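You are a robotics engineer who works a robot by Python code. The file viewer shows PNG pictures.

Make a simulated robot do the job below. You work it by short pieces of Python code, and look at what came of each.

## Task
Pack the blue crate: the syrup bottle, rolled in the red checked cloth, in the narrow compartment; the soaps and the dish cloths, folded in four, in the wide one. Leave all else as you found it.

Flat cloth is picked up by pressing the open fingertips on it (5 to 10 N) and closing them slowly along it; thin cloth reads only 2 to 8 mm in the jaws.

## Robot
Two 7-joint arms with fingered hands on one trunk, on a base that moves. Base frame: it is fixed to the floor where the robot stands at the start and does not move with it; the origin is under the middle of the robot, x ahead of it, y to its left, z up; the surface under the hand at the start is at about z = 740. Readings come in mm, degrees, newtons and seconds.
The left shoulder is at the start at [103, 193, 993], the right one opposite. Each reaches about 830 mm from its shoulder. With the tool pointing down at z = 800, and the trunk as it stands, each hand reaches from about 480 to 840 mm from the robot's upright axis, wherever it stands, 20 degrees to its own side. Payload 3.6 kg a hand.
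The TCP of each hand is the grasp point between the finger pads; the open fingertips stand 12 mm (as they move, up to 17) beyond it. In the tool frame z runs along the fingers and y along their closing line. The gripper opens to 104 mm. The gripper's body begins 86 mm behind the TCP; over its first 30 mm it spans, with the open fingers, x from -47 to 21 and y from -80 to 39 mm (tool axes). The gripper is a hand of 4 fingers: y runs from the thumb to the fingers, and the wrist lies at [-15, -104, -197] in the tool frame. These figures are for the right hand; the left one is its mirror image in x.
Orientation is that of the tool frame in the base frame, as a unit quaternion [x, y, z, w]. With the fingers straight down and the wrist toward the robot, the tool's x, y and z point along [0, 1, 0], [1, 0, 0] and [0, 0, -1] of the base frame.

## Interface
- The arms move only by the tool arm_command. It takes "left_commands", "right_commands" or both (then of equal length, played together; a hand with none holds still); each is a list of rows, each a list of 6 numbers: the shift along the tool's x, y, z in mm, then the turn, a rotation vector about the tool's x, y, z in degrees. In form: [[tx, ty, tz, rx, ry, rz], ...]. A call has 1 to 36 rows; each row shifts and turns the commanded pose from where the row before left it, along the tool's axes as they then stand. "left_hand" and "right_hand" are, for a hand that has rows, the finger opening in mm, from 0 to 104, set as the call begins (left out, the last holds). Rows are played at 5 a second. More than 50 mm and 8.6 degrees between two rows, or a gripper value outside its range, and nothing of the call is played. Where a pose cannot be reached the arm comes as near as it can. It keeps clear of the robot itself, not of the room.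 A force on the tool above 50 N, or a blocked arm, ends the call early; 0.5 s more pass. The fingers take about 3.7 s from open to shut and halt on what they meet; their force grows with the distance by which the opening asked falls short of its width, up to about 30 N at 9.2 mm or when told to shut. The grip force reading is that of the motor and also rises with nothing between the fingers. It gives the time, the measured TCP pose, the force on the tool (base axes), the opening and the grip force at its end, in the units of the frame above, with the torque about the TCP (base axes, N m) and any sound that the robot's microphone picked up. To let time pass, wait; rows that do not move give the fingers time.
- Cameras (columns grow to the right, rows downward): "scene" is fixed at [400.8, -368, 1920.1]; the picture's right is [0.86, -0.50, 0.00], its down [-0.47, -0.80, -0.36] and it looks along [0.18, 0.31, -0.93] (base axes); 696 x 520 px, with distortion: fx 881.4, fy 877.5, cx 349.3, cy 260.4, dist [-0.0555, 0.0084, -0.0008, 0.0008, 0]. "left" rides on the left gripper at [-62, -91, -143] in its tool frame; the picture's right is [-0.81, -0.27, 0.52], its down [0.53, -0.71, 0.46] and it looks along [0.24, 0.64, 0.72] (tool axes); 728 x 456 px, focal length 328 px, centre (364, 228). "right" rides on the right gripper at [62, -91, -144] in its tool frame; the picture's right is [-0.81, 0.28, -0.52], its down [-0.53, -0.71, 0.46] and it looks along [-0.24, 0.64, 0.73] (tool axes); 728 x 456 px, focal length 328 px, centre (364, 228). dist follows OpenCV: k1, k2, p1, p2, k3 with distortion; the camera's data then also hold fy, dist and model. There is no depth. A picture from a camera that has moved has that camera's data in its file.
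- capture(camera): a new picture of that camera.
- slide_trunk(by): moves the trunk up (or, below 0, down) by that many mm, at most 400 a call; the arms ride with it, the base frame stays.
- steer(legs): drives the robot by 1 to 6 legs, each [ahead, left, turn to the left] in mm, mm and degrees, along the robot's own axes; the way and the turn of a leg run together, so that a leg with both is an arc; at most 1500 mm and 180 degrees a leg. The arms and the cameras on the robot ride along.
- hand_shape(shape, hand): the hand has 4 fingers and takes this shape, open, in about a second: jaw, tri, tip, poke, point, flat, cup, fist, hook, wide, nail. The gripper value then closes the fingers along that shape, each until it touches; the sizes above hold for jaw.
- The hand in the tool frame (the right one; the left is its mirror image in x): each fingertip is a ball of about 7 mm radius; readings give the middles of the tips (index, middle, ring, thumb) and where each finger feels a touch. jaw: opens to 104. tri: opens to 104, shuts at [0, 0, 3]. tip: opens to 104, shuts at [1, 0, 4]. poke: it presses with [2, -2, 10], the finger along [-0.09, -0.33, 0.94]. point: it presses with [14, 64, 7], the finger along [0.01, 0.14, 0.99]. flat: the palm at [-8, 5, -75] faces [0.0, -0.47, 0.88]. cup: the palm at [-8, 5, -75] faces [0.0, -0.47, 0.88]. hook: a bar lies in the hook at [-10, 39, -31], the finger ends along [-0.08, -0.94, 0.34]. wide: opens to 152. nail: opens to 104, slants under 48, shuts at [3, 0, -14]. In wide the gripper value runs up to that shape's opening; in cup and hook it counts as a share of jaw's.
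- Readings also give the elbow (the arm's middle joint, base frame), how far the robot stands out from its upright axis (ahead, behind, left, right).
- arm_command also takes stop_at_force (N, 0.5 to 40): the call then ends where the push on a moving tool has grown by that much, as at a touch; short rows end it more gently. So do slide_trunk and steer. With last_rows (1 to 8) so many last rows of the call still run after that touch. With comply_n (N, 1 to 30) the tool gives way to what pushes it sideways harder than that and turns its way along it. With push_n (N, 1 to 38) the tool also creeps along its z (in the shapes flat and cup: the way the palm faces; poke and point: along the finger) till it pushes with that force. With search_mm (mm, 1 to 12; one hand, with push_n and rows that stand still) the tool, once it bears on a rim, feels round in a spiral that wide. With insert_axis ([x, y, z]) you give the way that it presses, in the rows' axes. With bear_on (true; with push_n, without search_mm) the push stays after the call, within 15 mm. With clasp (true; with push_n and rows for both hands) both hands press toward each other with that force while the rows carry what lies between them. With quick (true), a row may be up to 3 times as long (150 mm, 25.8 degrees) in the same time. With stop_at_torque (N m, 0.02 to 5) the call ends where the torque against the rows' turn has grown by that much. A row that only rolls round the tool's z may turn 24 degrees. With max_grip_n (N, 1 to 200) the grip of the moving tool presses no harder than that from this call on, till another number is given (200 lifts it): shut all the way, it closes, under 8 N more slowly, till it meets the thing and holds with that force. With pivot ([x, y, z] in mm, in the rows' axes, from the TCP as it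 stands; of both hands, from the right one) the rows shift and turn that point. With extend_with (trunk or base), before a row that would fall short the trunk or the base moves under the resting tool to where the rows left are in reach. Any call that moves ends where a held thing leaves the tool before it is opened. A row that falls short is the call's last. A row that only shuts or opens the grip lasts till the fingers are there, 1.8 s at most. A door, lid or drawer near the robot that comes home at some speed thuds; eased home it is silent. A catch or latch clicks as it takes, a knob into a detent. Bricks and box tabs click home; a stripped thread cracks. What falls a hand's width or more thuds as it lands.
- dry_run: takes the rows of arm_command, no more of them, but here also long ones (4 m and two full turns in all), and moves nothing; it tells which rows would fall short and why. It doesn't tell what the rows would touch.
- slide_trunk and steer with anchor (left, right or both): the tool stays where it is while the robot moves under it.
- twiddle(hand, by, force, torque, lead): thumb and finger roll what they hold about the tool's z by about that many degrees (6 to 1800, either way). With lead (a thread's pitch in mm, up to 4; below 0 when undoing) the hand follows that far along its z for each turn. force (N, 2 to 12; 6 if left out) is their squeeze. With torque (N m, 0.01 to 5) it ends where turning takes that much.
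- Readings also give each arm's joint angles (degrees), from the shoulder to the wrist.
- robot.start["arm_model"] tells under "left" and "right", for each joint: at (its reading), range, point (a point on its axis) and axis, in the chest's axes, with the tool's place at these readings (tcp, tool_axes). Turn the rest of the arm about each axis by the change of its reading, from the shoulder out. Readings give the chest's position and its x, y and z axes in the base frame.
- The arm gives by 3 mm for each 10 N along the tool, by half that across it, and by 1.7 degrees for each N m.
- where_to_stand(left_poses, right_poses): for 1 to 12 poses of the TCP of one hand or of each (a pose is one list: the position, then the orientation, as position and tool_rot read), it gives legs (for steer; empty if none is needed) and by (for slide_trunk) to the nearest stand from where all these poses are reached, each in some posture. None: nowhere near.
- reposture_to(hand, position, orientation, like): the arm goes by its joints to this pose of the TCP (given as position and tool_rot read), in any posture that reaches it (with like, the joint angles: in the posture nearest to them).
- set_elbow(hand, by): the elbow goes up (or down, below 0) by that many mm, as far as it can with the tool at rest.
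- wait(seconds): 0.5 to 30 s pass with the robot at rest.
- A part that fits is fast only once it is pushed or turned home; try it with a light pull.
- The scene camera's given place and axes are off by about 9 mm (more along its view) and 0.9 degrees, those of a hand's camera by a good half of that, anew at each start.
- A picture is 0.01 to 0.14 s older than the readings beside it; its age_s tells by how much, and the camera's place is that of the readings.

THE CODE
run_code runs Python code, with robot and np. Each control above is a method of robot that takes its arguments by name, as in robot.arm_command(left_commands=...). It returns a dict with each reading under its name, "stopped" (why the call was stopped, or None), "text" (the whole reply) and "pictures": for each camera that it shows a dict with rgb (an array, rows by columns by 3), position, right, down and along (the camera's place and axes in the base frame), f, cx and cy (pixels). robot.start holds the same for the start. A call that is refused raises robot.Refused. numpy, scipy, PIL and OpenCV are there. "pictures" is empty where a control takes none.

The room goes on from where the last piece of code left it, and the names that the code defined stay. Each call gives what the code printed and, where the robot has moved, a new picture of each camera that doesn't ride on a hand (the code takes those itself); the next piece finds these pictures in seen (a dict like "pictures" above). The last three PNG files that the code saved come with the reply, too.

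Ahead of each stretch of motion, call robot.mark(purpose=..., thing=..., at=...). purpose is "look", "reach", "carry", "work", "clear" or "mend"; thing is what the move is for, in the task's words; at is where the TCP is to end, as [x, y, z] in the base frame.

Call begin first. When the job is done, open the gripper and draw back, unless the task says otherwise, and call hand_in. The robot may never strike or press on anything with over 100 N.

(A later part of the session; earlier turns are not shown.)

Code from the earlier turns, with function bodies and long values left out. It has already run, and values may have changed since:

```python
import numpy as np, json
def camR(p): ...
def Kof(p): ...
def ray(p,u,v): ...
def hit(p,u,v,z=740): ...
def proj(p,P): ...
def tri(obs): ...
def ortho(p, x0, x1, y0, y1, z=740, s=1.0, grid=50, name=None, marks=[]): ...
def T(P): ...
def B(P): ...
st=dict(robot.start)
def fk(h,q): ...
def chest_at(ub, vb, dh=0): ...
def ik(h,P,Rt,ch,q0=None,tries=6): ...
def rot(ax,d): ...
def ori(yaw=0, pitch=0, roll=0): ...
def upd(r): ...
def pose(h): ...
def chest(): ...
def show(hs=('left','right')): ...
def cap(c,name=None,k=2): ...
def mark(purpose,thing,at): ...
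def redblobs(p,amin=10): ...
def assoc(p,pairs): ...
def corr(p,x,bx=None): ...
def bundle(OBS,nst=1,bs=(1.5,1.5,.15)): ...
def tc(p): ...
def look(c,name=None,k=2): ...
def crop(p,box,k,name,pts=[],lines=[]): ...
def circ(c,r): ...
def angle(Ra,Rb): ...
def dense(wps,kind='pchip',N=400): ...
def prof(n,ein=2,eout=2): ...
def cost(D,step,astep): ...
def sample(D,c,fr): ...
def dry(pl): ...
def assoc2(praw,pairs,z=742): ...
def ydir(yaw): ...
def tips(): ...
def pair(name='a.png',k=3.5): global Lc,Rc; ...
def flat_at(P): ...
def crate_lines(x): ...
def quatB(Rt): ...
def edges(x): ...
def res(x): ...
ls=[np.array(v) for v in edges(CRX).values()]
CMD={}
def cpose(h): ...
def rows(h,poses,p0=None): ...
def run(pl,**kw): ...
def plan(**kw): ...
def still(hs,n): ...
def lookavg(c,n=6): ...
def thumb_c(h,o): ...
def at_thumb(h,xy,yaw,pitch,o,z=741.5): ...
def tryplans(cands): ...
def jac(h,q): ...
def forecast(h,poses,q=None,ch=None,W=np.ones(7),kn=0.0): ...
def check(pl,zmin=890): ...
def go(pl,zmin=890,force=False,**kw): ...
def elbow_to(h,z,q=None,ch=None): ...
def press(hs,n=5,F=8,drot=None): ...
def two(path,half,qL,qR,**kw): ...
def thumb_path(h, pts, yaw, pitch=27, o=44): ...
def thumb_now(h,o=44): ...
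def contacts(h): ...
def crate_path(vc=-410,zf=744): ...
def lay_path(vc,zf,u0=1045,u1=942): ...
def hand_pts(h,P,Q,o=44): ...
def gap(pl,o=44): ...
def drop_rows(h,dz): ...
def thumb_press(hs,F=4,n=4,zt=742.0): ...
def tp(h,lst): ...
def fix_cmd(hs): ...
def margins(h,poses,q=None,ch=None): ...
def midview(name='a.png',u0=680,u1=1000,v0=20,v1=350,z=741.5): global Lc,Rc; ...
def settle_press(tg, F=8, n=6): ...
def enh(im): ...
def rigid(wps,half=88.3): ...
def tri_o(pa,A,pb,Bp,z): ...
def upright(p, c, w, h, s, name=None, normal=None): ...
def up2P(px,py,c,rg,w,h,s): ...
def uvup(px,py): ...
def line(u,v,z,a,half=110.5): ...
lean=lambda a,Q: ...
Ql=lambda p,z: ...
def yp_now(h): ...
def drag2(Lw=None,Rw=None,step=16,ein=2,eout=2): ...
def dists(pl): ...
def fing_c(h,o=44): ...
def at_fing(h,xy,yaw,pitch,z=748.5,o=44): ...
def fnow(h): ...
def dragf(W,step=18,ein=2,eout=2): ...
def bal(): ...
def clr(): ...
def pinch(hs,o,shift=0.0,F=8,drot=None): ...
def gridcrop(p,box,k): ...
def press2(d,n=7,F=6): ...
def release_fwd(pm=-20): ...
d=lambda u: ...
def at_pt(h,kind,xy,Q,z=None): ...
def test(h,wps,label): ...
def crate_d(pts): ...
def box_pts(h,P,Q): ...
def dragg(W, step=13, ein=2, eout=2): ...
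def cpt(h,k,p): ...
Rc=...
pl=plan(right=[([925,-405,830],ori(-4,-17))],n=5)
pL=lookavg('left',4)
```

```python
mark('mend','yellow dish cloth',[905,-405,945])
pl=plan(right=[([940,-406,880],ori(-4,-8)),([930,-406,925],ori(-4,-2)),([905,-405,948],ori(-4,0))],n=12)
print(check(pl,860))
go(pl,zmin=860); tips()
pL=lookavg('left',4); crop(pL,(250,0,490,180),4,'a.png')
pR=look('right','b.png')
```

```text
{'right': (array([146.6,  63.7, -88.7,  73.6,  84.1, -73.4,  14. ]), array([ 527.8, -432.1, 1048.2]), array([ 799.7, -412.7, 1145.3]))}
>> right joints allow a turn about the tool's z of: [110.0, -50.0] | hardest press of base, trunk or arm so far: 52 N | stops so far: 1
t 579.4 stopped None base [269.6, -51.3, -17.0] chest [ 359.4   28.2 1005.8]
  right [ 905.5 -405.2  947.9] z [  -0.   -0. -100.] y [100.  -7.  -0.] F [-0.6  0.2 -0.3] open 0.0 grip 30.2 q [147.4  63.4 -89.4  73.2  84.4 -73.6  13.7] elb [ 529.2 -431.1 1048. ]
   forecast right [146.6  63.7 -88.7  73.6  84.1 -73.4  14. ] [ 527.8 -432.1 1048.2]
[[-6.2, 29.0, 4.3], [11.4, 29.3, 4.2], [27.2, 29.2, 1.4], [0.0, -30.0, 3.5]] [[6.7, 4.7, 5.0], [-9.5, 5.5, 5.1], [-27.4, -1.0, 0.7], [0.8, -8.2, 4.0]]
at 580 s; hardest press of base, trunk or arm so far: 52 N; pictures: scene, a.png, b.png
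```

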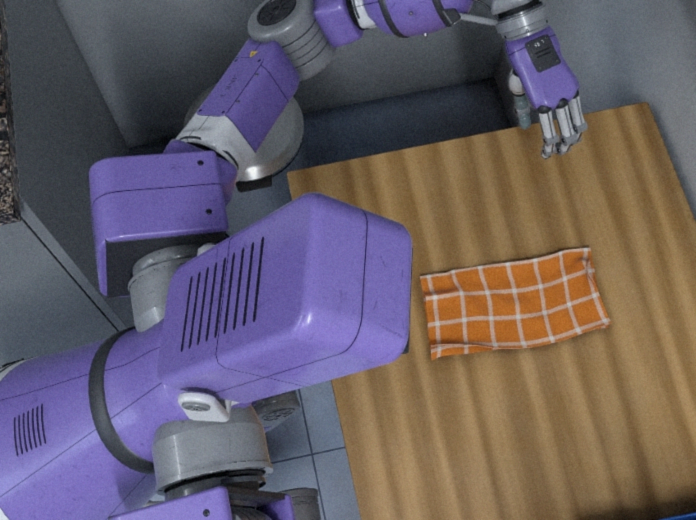

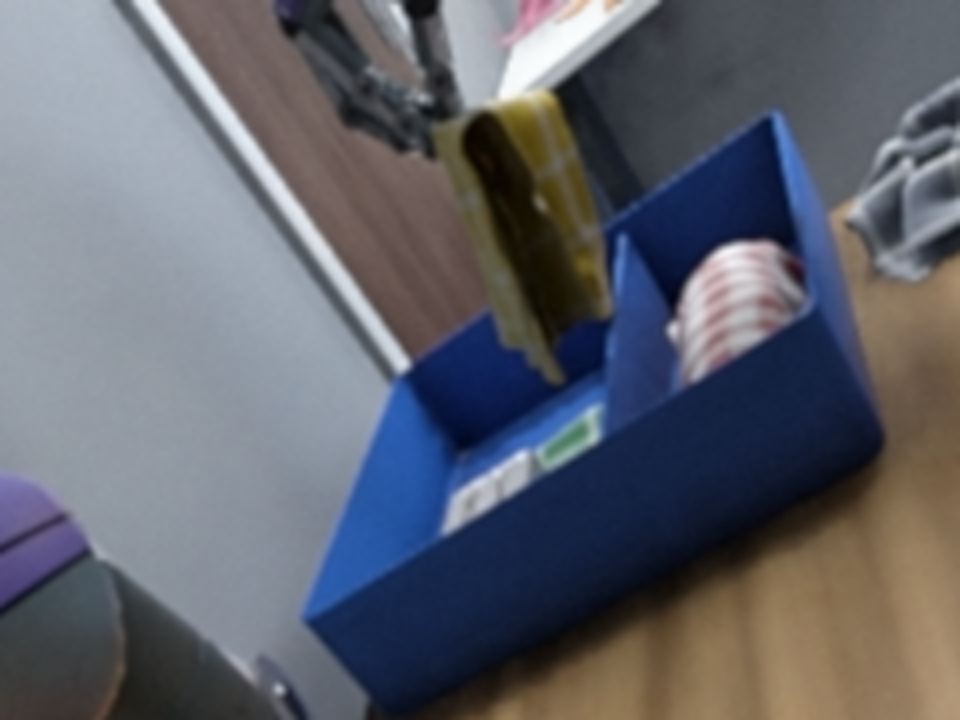

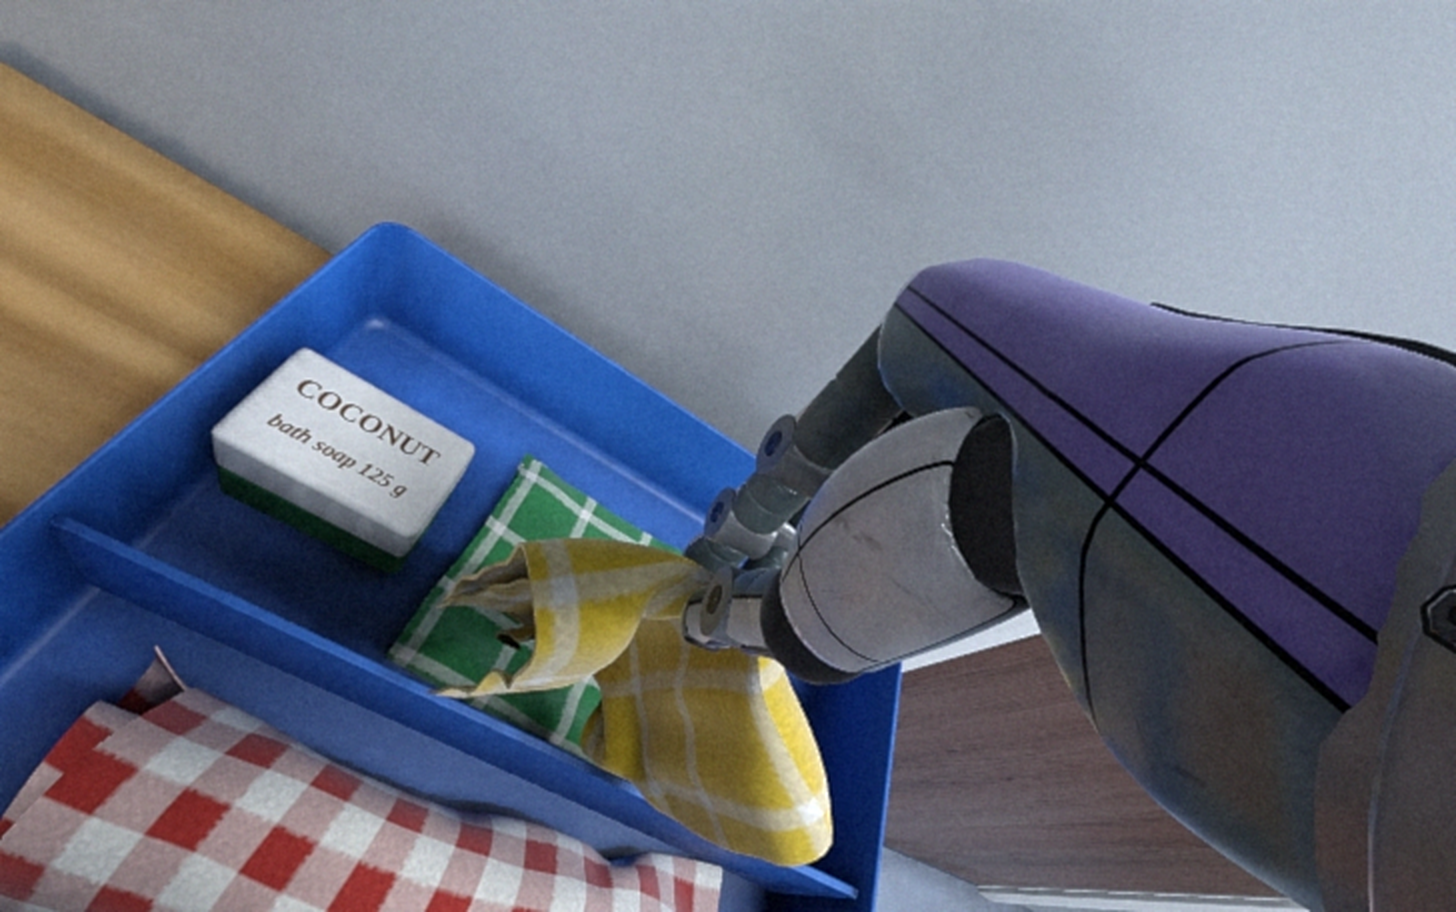

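```python
def atv(p,x,y,v):
    a=hit(p,x,y,800); a=np.array(a).ravel()[:3]; o=np.array(p['position']); d=a-o; return o+d*(v-o[1])/d[1]
f=lambda x,y:(250+(x+.5)/4-.5,(y+.5)/4-.5)
for nm,xy,v in [('far L',(505,345),-345),('low',(560,383),-345),('near R',(608,318),-470),('top L',(480,112),-345),('top R',(545,92),-470),('mid',(545,340),-400)]:
    print(nm,atv(pL,*f(*xy),v))
pR=lookavg('right',4)
crop(pR,(190,250,430,450),5,'b.png')
crop(pL,(330,0,430,110),9,'a.png')
```

```text
far L [ 924.1 -345.   848.6]
low [ 910.6 -345.   815.2]
near R [ 890.7 -470.   795.4]
top L [ 873.2 -345.   944.9]
top R [ 857.2 -470.   917.8]
mid [ 916.  -400.   824.4]
at 580 s; hardest press of base, trunk or arm so far: 52 N; pictures: b.png, a.png
```

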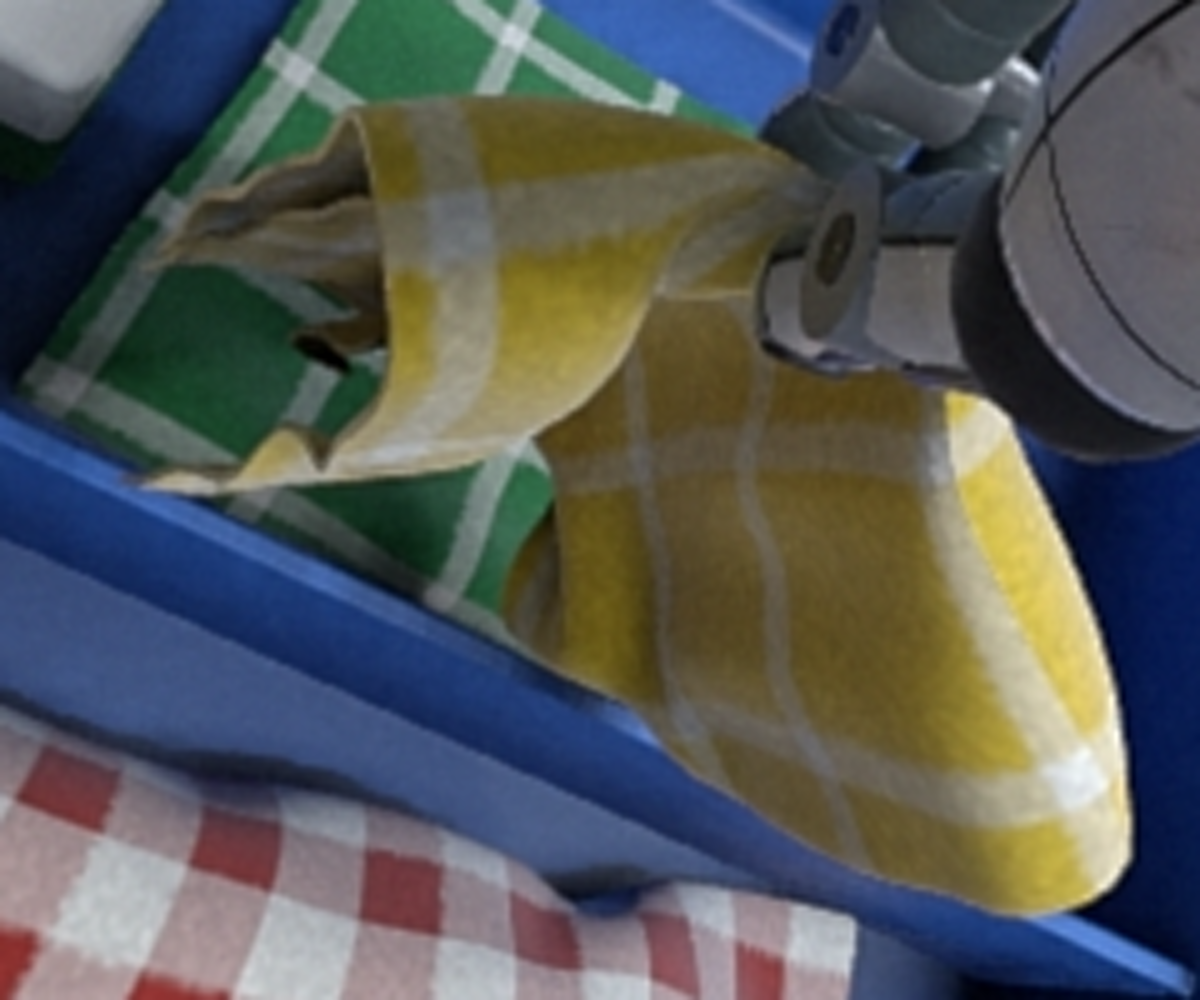

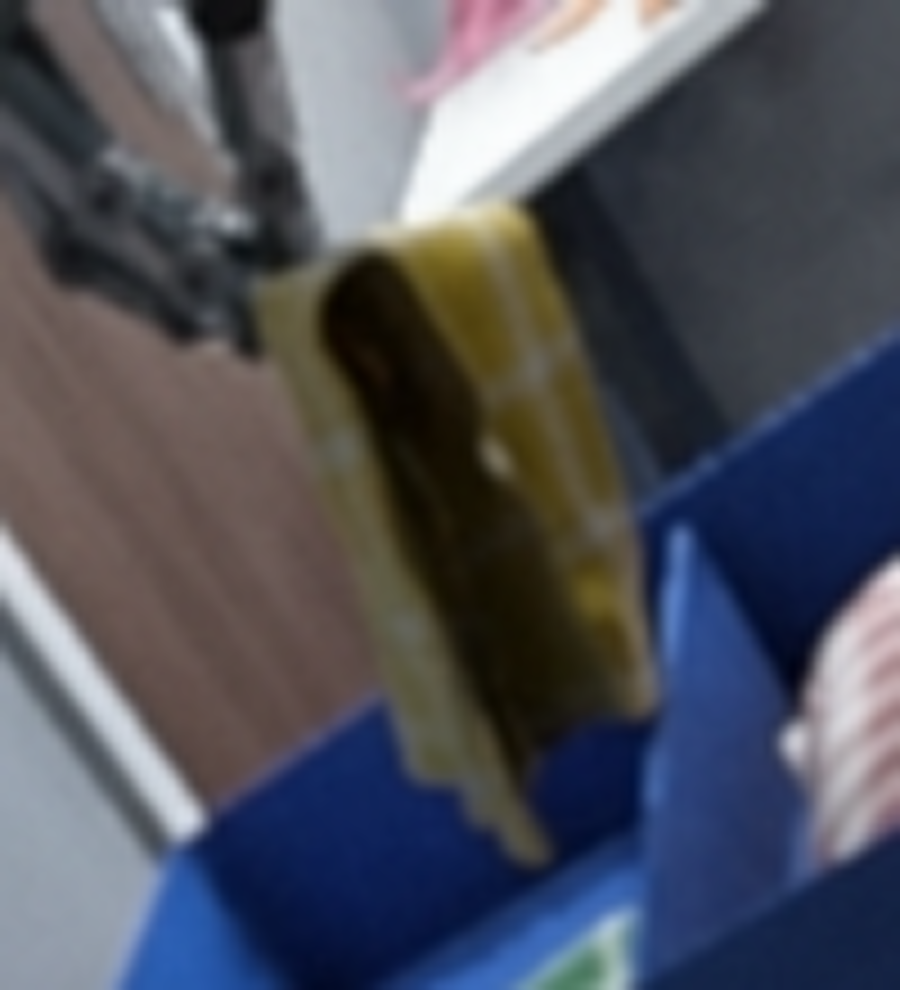

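```python
for nm,a,b in [('nearL',(218,347),(402.8,79.4)),('farL low',(220,303),(390,96.1)),('farL hi',(226,292),(376.1,86.4)),('farL low2',(250,318),(390,96.1)),('topL far',(261,272),(365.5,33)),('topL near',(266,333),(377,30)),('topR',(413,425),(387,23))]:
    print(nm,tri([(pR,*a),(pL,*b)]))
```

```text
nearL (array([ 876.3, -362.6,  823.5]), [array([-2.3,  5.5]), array([-1.7,  0.8])])
farL low (array([ 912.3, -349.3,  812.4]), [array([-0.3,  0.8]), array([-0.3,  0.1])])
farL hi (array([ 918.3, -347.2,  844.8]), [array([ 3.7, -9. ]), array([ 3.1, -0.9])])
farL low2 (array([ 915.8, -376.7,  803.8]), [array([ 0.7, -1.8]), array([ 0.6, -0.2])])
topL far (array([ 888.6, -353.9,  941.9]), [array([-2. ,  4.8]), array([-1.2,  0.3])])
topL near (array([ 868.6, -369.5,  930.7]), [array([-1.1,  3.1]), array([-0.7,  0.3])])
topR (array([ 857.6, -471. ,  915.9]), [array([-0.5,  3.9]), array([-0.8,  0.5])])
at 580 s; hardest press of base, trunk or arm so far: 52 N; pictures: none, as the robot has not moved
```

```python
for u,p in [(1020,5),(1025,8),(1030,10),(1030,14),(1035,16)]:
    pl=plan(right=[([890,-402,928],ori(-4,0)),([899,-402,907],ori(-4,1)),([930,-403,880],ori(-4,3)),([980,-405,832],ori(-4,(3+p)/2)),([u,-407,782],ori(-4,p))],step=14)
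    try: print(u,p,check(pl,860), len(pl['right']))
    except Exception as e: print(u,p,e)
    print('   ',robot.dry_run(right_commands=rows('right',pl['right']))['text'][:200])
    print('   crate',crate_d(box_pts('right',*pl['right'][-1])))
```

```text
1020 5 {'right': (array([125.8,  45.3, -90.3,  42.3,  89.8, -45.3,   0.8]), array([ 612.6, -367.3,  982.8]), array([ 898. , -413.6,  969.4]))} 19
    every row is in reach
right fingertips at the last pose, as now bent (base frame): [[864.0, -683.0, 777.0], [858.0, -699.0, 777.0], [846.0, -713.0, 782.0], [849.0, -684.0, 777.0]]
   crate 0.0
1025 8 {'right': (array([125.1,  46.8, -90.5,  45.1,  88.4, -41.5,   2.9]), array([ 607.2, -373.4,  980.3]), array([ 893.4, -412.9,  962.8]))} 19
    every row is in reach
right fingertips at the last pose, as now bent (base frame): [[869.0, -685.0, 778.0], [863.0, -701.0, 778.0], [851.0, -714.0, 782.0], [854.0, -685.0, 777.0]]
   crate 0.0
1030 10 {'right': (array([124.6,  47.1, -90.5,  45.7,  87.8, -39. ,   3.6]), array([ 605.9, -374.6,  978.1]), array([ 892.1, -412.4,  958.1]))} 19
    every row is in reach
right fingertips at the last pose, as now bent (base frame): [[874.0, -686.0, 778.0], [868.0, -702.0, 778.0], [856.0, -715.0, 782.0], [859.0, -687.0, 776.0]]
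   crate 0.0
1030 14 {'right': (array([123.9,  50.5, -91.6,  51.8,  83.8, -33.7,   9.1]), array([ 593.1, -387.8,  975.8]), array([ 880.2, -411.6,  948.1]))} 19
    every row is in reach
right fingertips at the last pose, as now bent (base frame): [[874.0, -686.0, 778.0], [868.0, -702.0, 778.0], [856.0, -715.0, 781.0], [859.0, -687.0, 776.0]]
   crate 0.0
1035 16 {'right': (array([123.3,  50.5, -91.6,  52. ,  82.8, -31.1,  10. ]), array([ 592.7, -388. ,  973.6]), array([ 879.5, -411.2,  942.8]))} 19
    every row is in reach
right fingertips at the last pose, as now bent (base frame): [[879.0, -688.0, 778.0], [873.0, -704.0, 778.0], [860.0, -717.0, 781.0], [864.0, -689.0, 775.0]]
   crate 0.0
at 580 s; hardest press of base, trunk or arm so far: 52 N; pictures: scene
```

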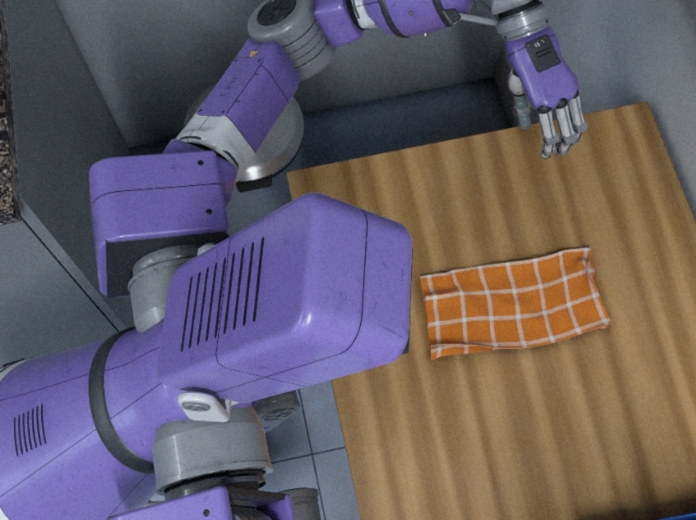

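```python
mark('carry','yellow dish cloth',[1026,-407,782])
pl=plan(right=[([890,-402,928],ori(-4,0)),([898,-402,908],ori(-4,2)),([930,-403,882],ori(-4,5)),([955,-404,860],ori(-4,8))],step=13,eout=1)
go(pl,zmin=860); tips()
pL=lookavg('left',4); crop(pL,(300,20,460,140),6,'a.png')
pR=look('right','b.png')
```

```text
>> right joints allow a turn about the tool's z of: [110.0, -50.0] | hardest press of base, trunk or arm so far: 52 N | stops so far: 1
t 582.4 stopped None base [269.6, -51.3, -17.0] chest [ 359.4   28.1 1005.8]
  right [ 955.4 -404.8  859.5] z [ 14.  -1. -99.] y [99. -7. 14.] F [-0.4  0.4  0. ] open 0.0 grip 30.5 q [134.   63.4 -89.6  73.6  78.7 -52.7  17.3] elb [ 537.7 -431.7 1010. ]
   forecast right [135.9  63.6 -92.5  74.1  79.3 -51.7  18.1] [ 536.  -431.9 1014. ]
[[-6.2, 29.0, 4.3], [11.4, 29.3, 4.2], [27.2, 29.2, 1.4], [0.0, -30.0, 3.5]] [[6.7, 4.7, 5.0], [-9.9, 6.1, 5.2], [-27.4, -1.0, 0.7], [0.8, -8.2, 4.0]]
at 583 s; hardest press of base, trunk or arm so far: 52 N; pictures: scene, a.png, b.png
```

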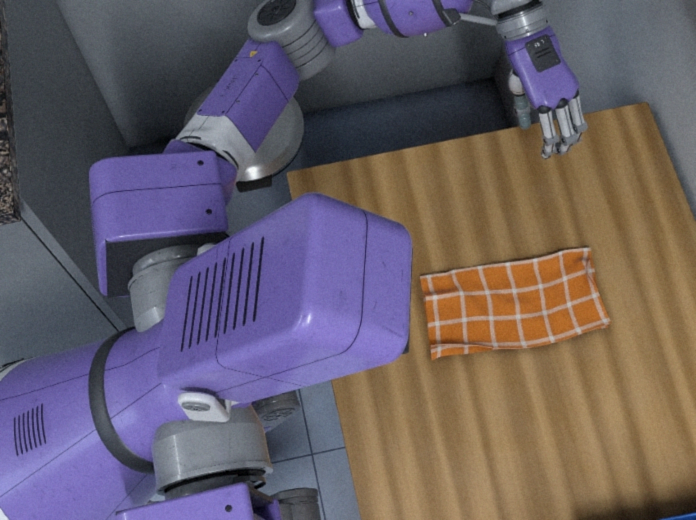

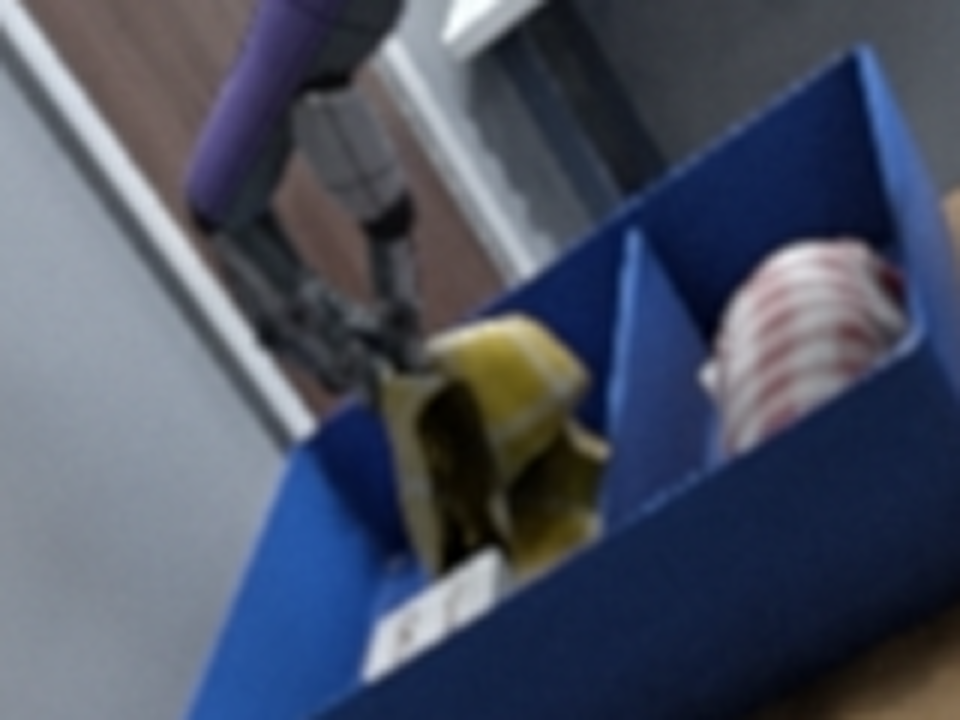

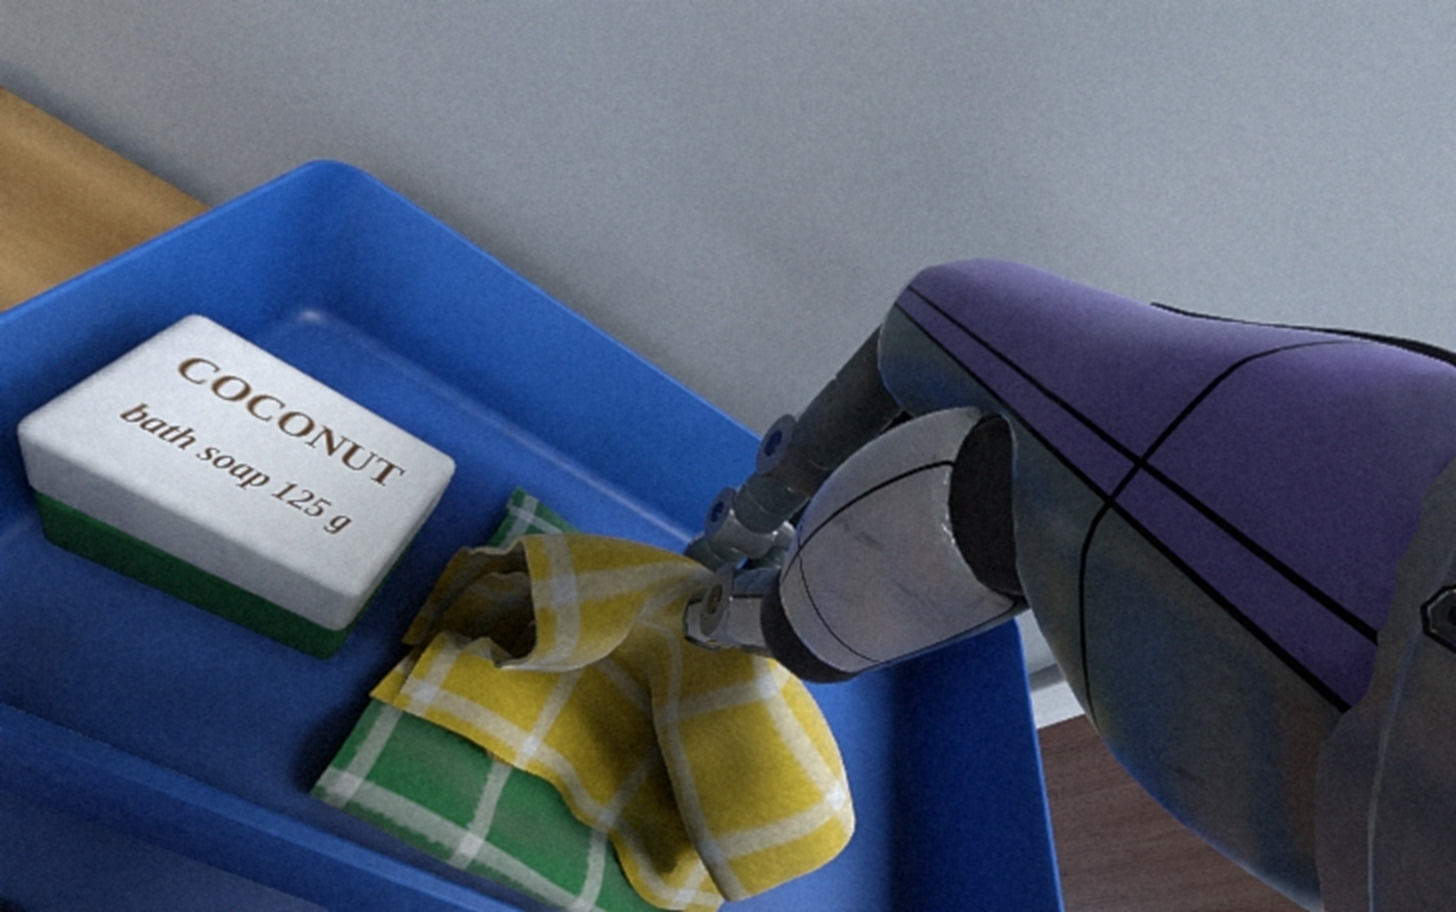

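```python
pR=lookavg('right',4)
for nm,xy in [('L corner low',(372,695)),('L corner up',(390,705)),('mid',(500,757)),('mid2',(600,835)),('R',(640,895)),('R2',(715,905)),('green near L',(313,795)),('farL layer',(403,642))]:
    print(nm,hit(pR,xy[0]/2,xy[1]/2,768))
ortho(pR,870,1080,-520,-300,768,4,name='a.png');
```

```text
L corner low [ 927.7 -342.7  768. ]
L corner up [ 926.9 -348.5  768. ]
mid [ 924.2 -384.9  768. ]
mid2 [ 913.3 -423.8  768. ]
R [ 901.5 -441.9  768. ]
R2 [ 905.5 -469.3  768. ]
green near L [ 899.5 -342.1  768. ]
farL layer [ 945.4 -342.9  768. ]
at 583 s; hardest press of base, trunk or arm so far: 52 N; pictures: a.png
```

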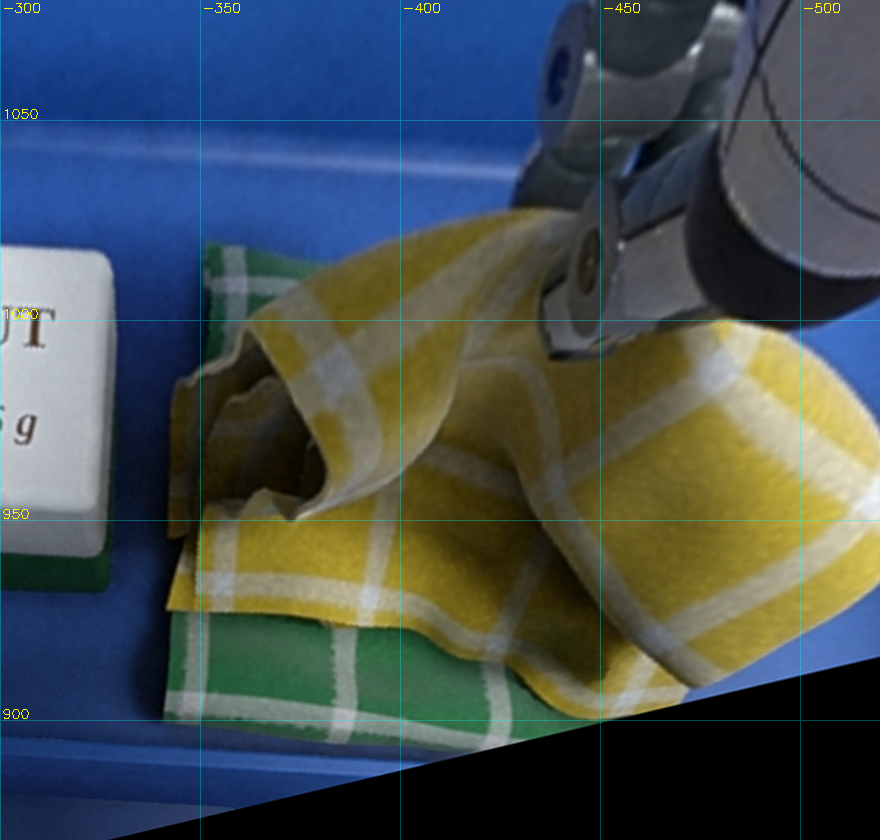

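```python
P,Q=pose('right')
g=lambda x,y:(300+(x+.5)/6-.5,20+(y+.5)/6-.5)
out=[]
for xy in [(360,397),(330,388),(262,338),(225,270),(187,205)]:
    X=atv(pL,*g(*xy),-405); l=Q.T@(X-P); out.append(l); print(X,l)
for u,p in [(1038,20),(1038,26),(1042,30)]:
    Q2=ori(-4,p); print(u,p,[np.round((np.array([u,-407,782])+Q2@l)[[0,2]]) for l in out])
    pl=plan(right=[([995,-405,826],ori(-4,(8+p)/2)),([u-10,-406,795],ori(-4,p-3)),([u,-407,782],ori(-4,p))],step=13)
    try: print('  ',check(pl,860), len(pl['right']))
    except Exception as e: print(u,p,e)
    print('   ',robot.dry_run(right_commands=rows('right',pl['right']))['text'][:60])
    print('   cam', np.array([u,-407,782])+Q2@np.array([62,-91,-144]), 'body', np.array([u,-407,782])+Q2@np.array([0,-80,-116]))
```

```text
[ 968.9 -405.   855.3] [ 0.7 12.8  6. ]
[ 976.5 -405.   864.6] [ 1.2 21.6 -2.2]
[ 987.1 -405.   894. ] [  1.9  36.1 -29.9]
[ 983.7 -405.   920.9] [  1.7  36.4 -57. ]
[ 981.5 -405.   946.1] [  1.6  37.6 -82.3]
1038 20 [array([1052.,  781.]), array([1058.,  791.]), array([1062.,  822.]), array([1053.,  848.]), array([1045.,  872.])]
   {'right': (array([121.1,  52.3, -89.9,  55.3,  77. , -26.7,  14.9]), array([ 584.9, -394.8,  966.9]), array([ 871.7, -410.4,  931.7]))} 11
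    every row is in reach
right fingertips at the last pose, as 
   cam [ 907.9 -335.8  886.2] body [ 923.4 -399.   863.6]
1038 26 [array([1052.,  782.]), array([1056.,  793.]), array([1057.,  825.]), array([1046.,  849.]), array([1036.,  872.])]
   {'right': (array([119.1,  55.3, -90.4,  60.7,  64.4, -19.5,  27.8]), array([ 571.6, -405.7,  961.2]), array([ 857. , -409.4,  913.5]))} 11
    every row is in reach
right fingertips at the last pose, as 
   cam [ 897.8 -335.   871.5] body [ 915.5 -398.4  851.2]
1042 30 [array([1056.,  783.]), array([1060.,  795.]), array([1058.,  826.]), array([1045.,  850.]), array([1034.,  872.])]
   {'right': (array([116.2,  55.9, -88. ,  61.7,  53.2, -15.7,  37.4]), array([ 567.6, -407.6,  952.9]), array([ 852.3, -408.8,  900.6]))} 12
    every row is in reach
right fingertips at the last pose, as 
   cam [ 895.9 -334.6  861.2] body [ 915.  -398.1  842.5]
at 583 s; hardest press of base, trunk or arm so far: 52 N; pictures: scene
```

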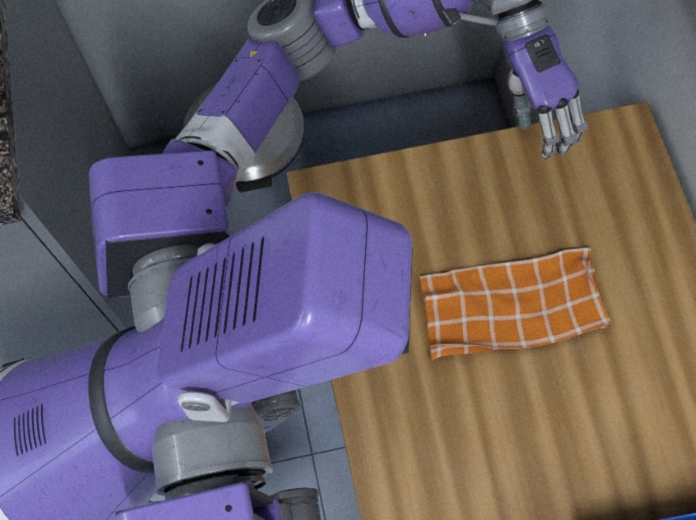

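```python
mark('carry','yellow dish cloth',[1035,-406,786])
pl=plan(right=[([997,-405,828],ori(-4,15)),([1026,-406,799],ori(-4,21)),([1035,-406,786],ori(-4,23))],step=13,ein=1)
go(pl,zmin=860); tips()
pL=lookavg('left',4); crop(pL,(300,20,460,140),6,'a.png')
pR=look('right','b.png')
```

```text
>> right joints allow a turn about the tool's z of: [0.0, 0.0] | hardest press of base, trunk or arm so far: 52 N | stops so far: 1
t 585.1 stopped None base [269.6, -51.3, -17.0] chest [ 359.    28.2 1007. ]
  right [1035.  -406.2  786.1] z [ 39.  -2. -92.] y [92. -6. 39.] F [-0.2  0.2  0. ] open 0.0 grip 30.1 q [121.   54.5 -91.2  59.2  72.2 -23.4  20.7] elb [ 575.1 -403.5  968. ]
   forecast right [120.8  54.8 -90.5  59.9  70.2 -23.6  22.3] [ 574.5 -403.9  966.6]
[[-6.2, 29.0, 4.3], [11.4, 29.3, 4.2], [27.2, 29.2, 1.4], [0.0, -30.0, 3.5]] [[6.7, 4.7, 5.0], [-9.9, 6.1, 5.2], [-27.4, -1.0, 0.7], [0.8, -8.2, 4.0]]
at 585 s; hardest press of base, trunk or arm so far: 52 N; pictures: scene, a.png, b.png
```

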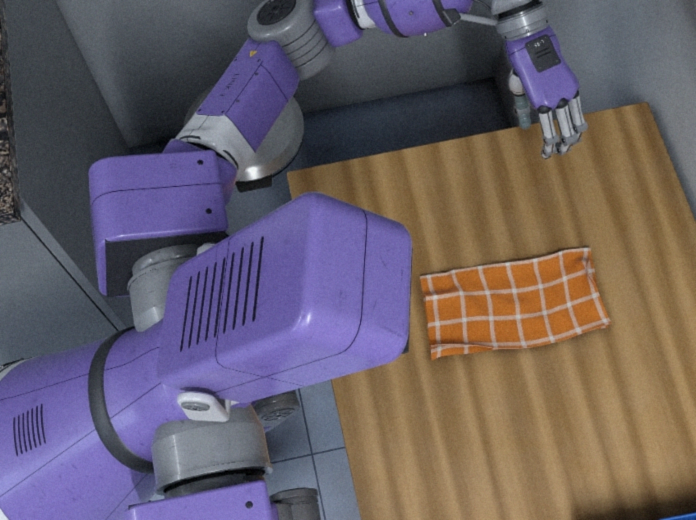

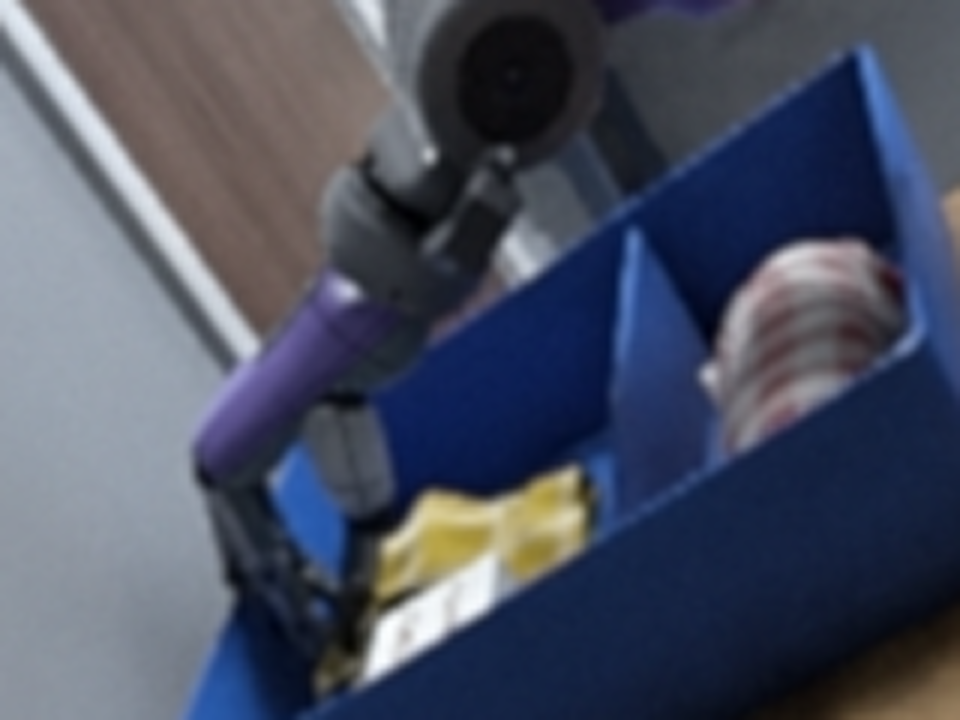

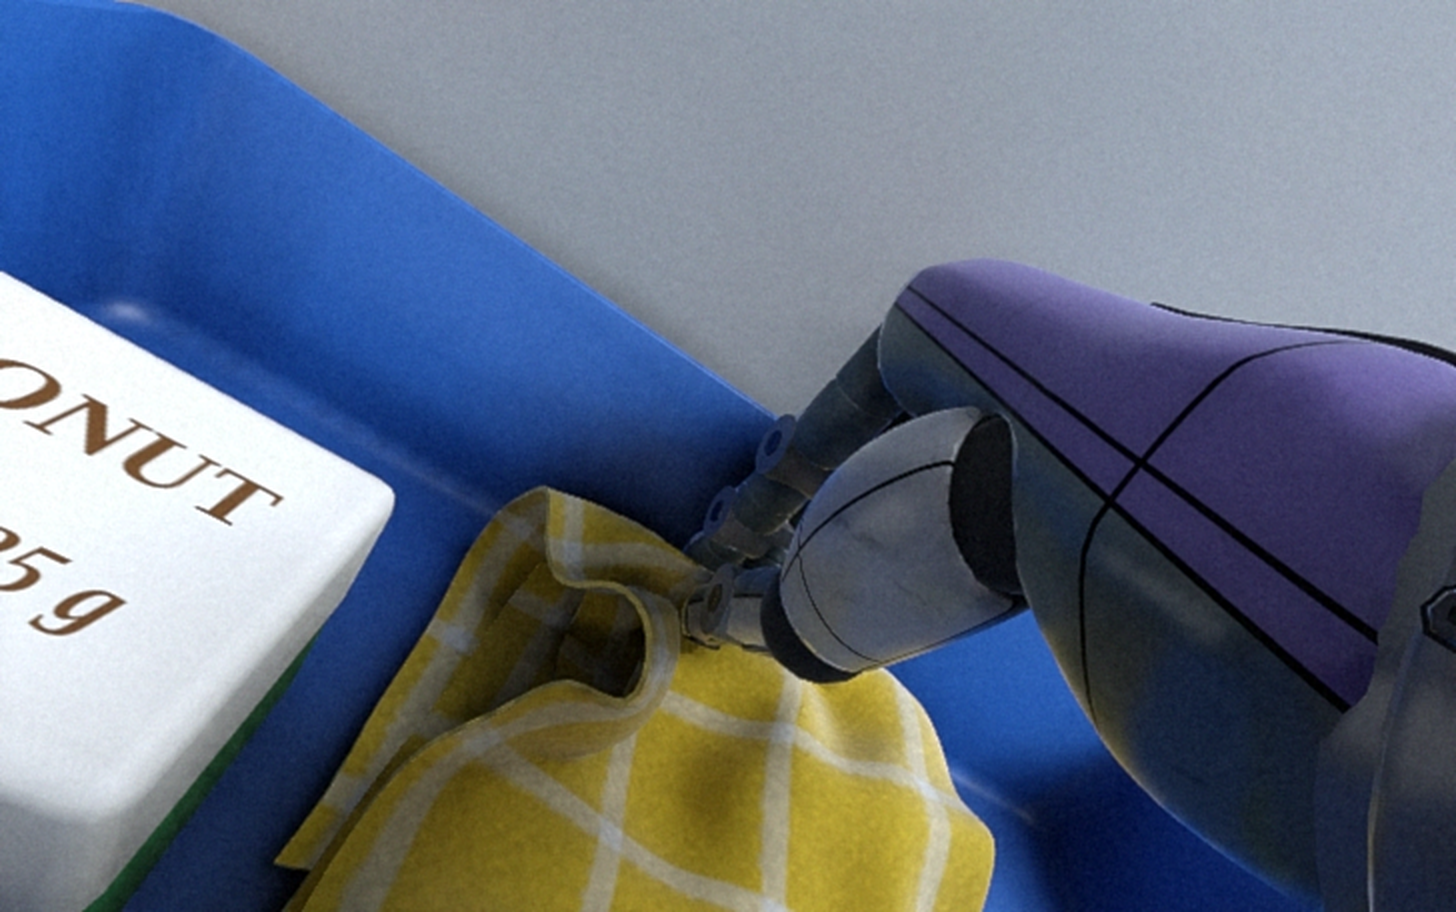

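```python
mark('clear','yellow dish cloth',[1018,-406,835])
pl=plan(right=[([1034,-406,791],ori(-4,23)),([1031,-406,808],ori(-4,20)),([1018,-406,840],ori(-4,10))],n=9,ein=5)
go(pl,zmin=860,rh=22); tips()
pL=lookavg('left',4); crop(pL,(300,20,460,140),6,'a.png')
pR=look('right','b.png')
```

```text
>> right joints allow a turn about the tool's z of: [80.0, -20.0] | hardest press of base, trunk or arm so far: 52 N | stops so far: 1
t 587.3 stopped None base [269.5, -51.3, -17.0] chest [ 359.    28.1 1007. ]
  right [1018.  -406.4  840.4] z [ 18.  -1. -98.] y [98. -7. 18.] F [-0.5  0.2 -0.2] open 22.6 grip 0.0 q [129.8  50.8 -88.2  52.5  83.6 -46.2   7.2] elb [ 591.6 -389.  1002. ]
   forecast right [130.6  50.8 -89.9  52.5  84.5 -45.7   7.5] [ 591.8 -389.2 1003.9]
[[-6.2, 29.0, 4.3], [11.4, 29.3, 4.2], [27.2, 29.2, 1.4], [0.0, -30.0, 3.5]] [[6.5, 17.9, 3.8], [-11.4, 18.2, 4.3], [-28.5, 18.2, -0.1], [-0.4, -18.9, 3.5]]
at 587 s; hardest press of base, trunk or arm so far: 52 N; pictures: scene, a.png, b.png
```

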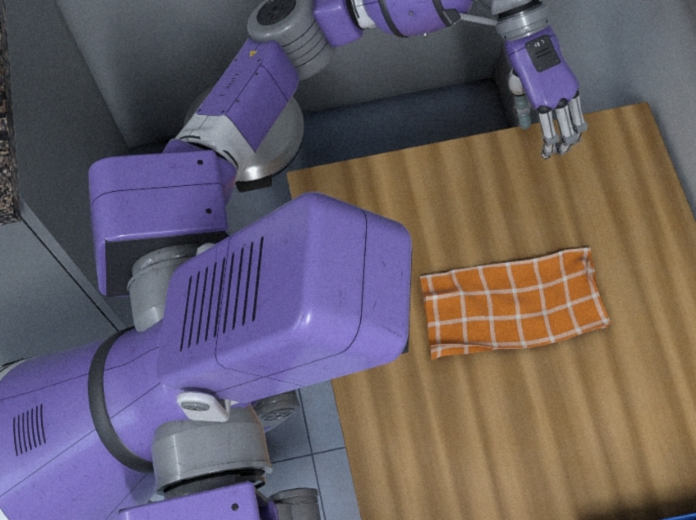

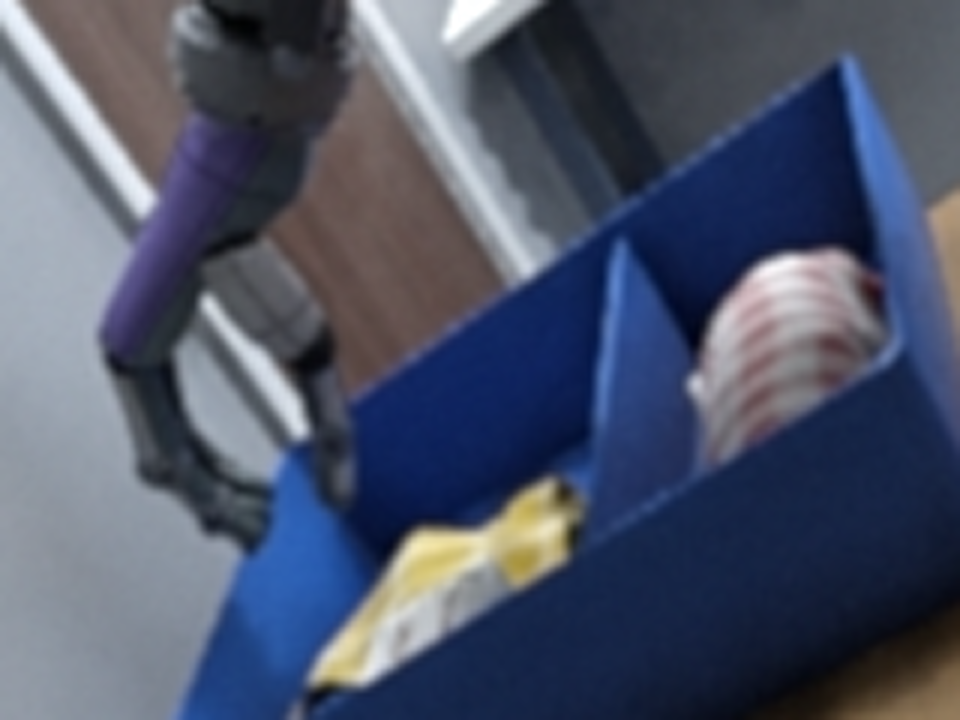

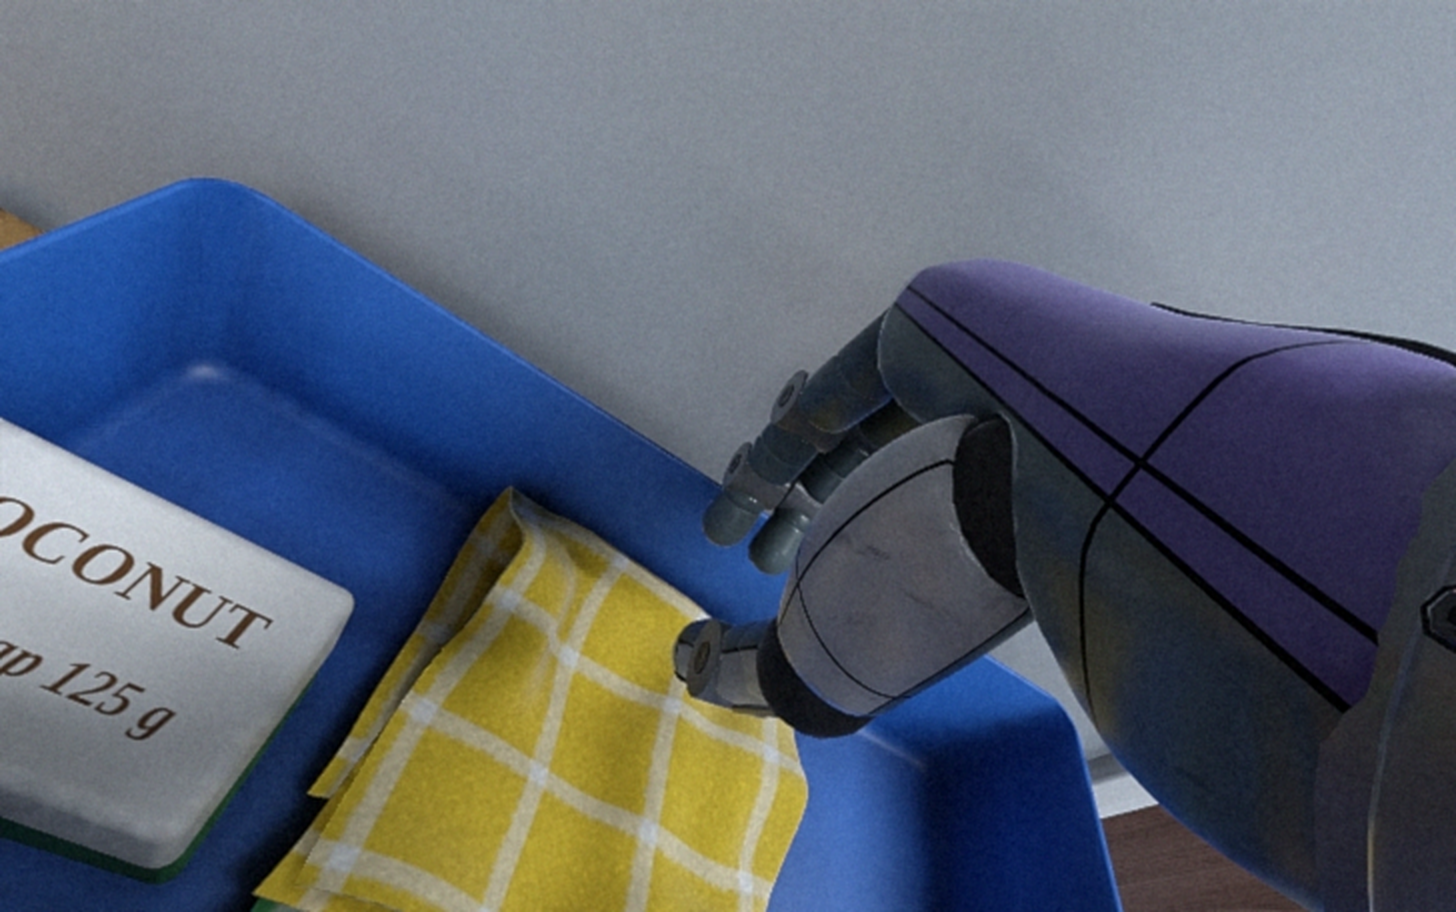

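```python
mark('clear','yellow dish cloth',[900,-385,890])
pl=plan(right=[([965,-400,870],ori(-7,0)),([900,-385,890],ori(-10,-8))],step=22)
go(pl,zmin=860,rh=34)
pR=lookavg('right',4); crop(pR,(60,120,480,440),3,'a.png',lines=ls)
ortho(pR,870,1090,-520,-300,768,4,name='b.png');
```

```text
>> right joints allow a turn about the tool's z of: [100.0, -60.0] | hardest press of base, trunk or arm so far: 52 N | stops so far: 1
t 589.3 stopped None base [269.6, -51.3, -17.0] chest [ 358.7   28.1 1008.2]
  right [ 899.9 -386.2  890.1] z [-13.   3. -99.] y [ 98. -17. -14.] F [-0.6  0.2  0. ] open 33.6 grip 0.1 q [143.1  61.3 -93.1  74.8  83.  -74.8  23.5] elb [ 541.  -425.4 1040. ]
   forecast right [142.2  61.2 -91.3  74.9  82.1 -75.7  23.9] [ 542.8 -425.  1036.6]
at 589 s; hardest press of base, trunk or arm so far: 52 N; pictures: scene, a.png, b.png
```

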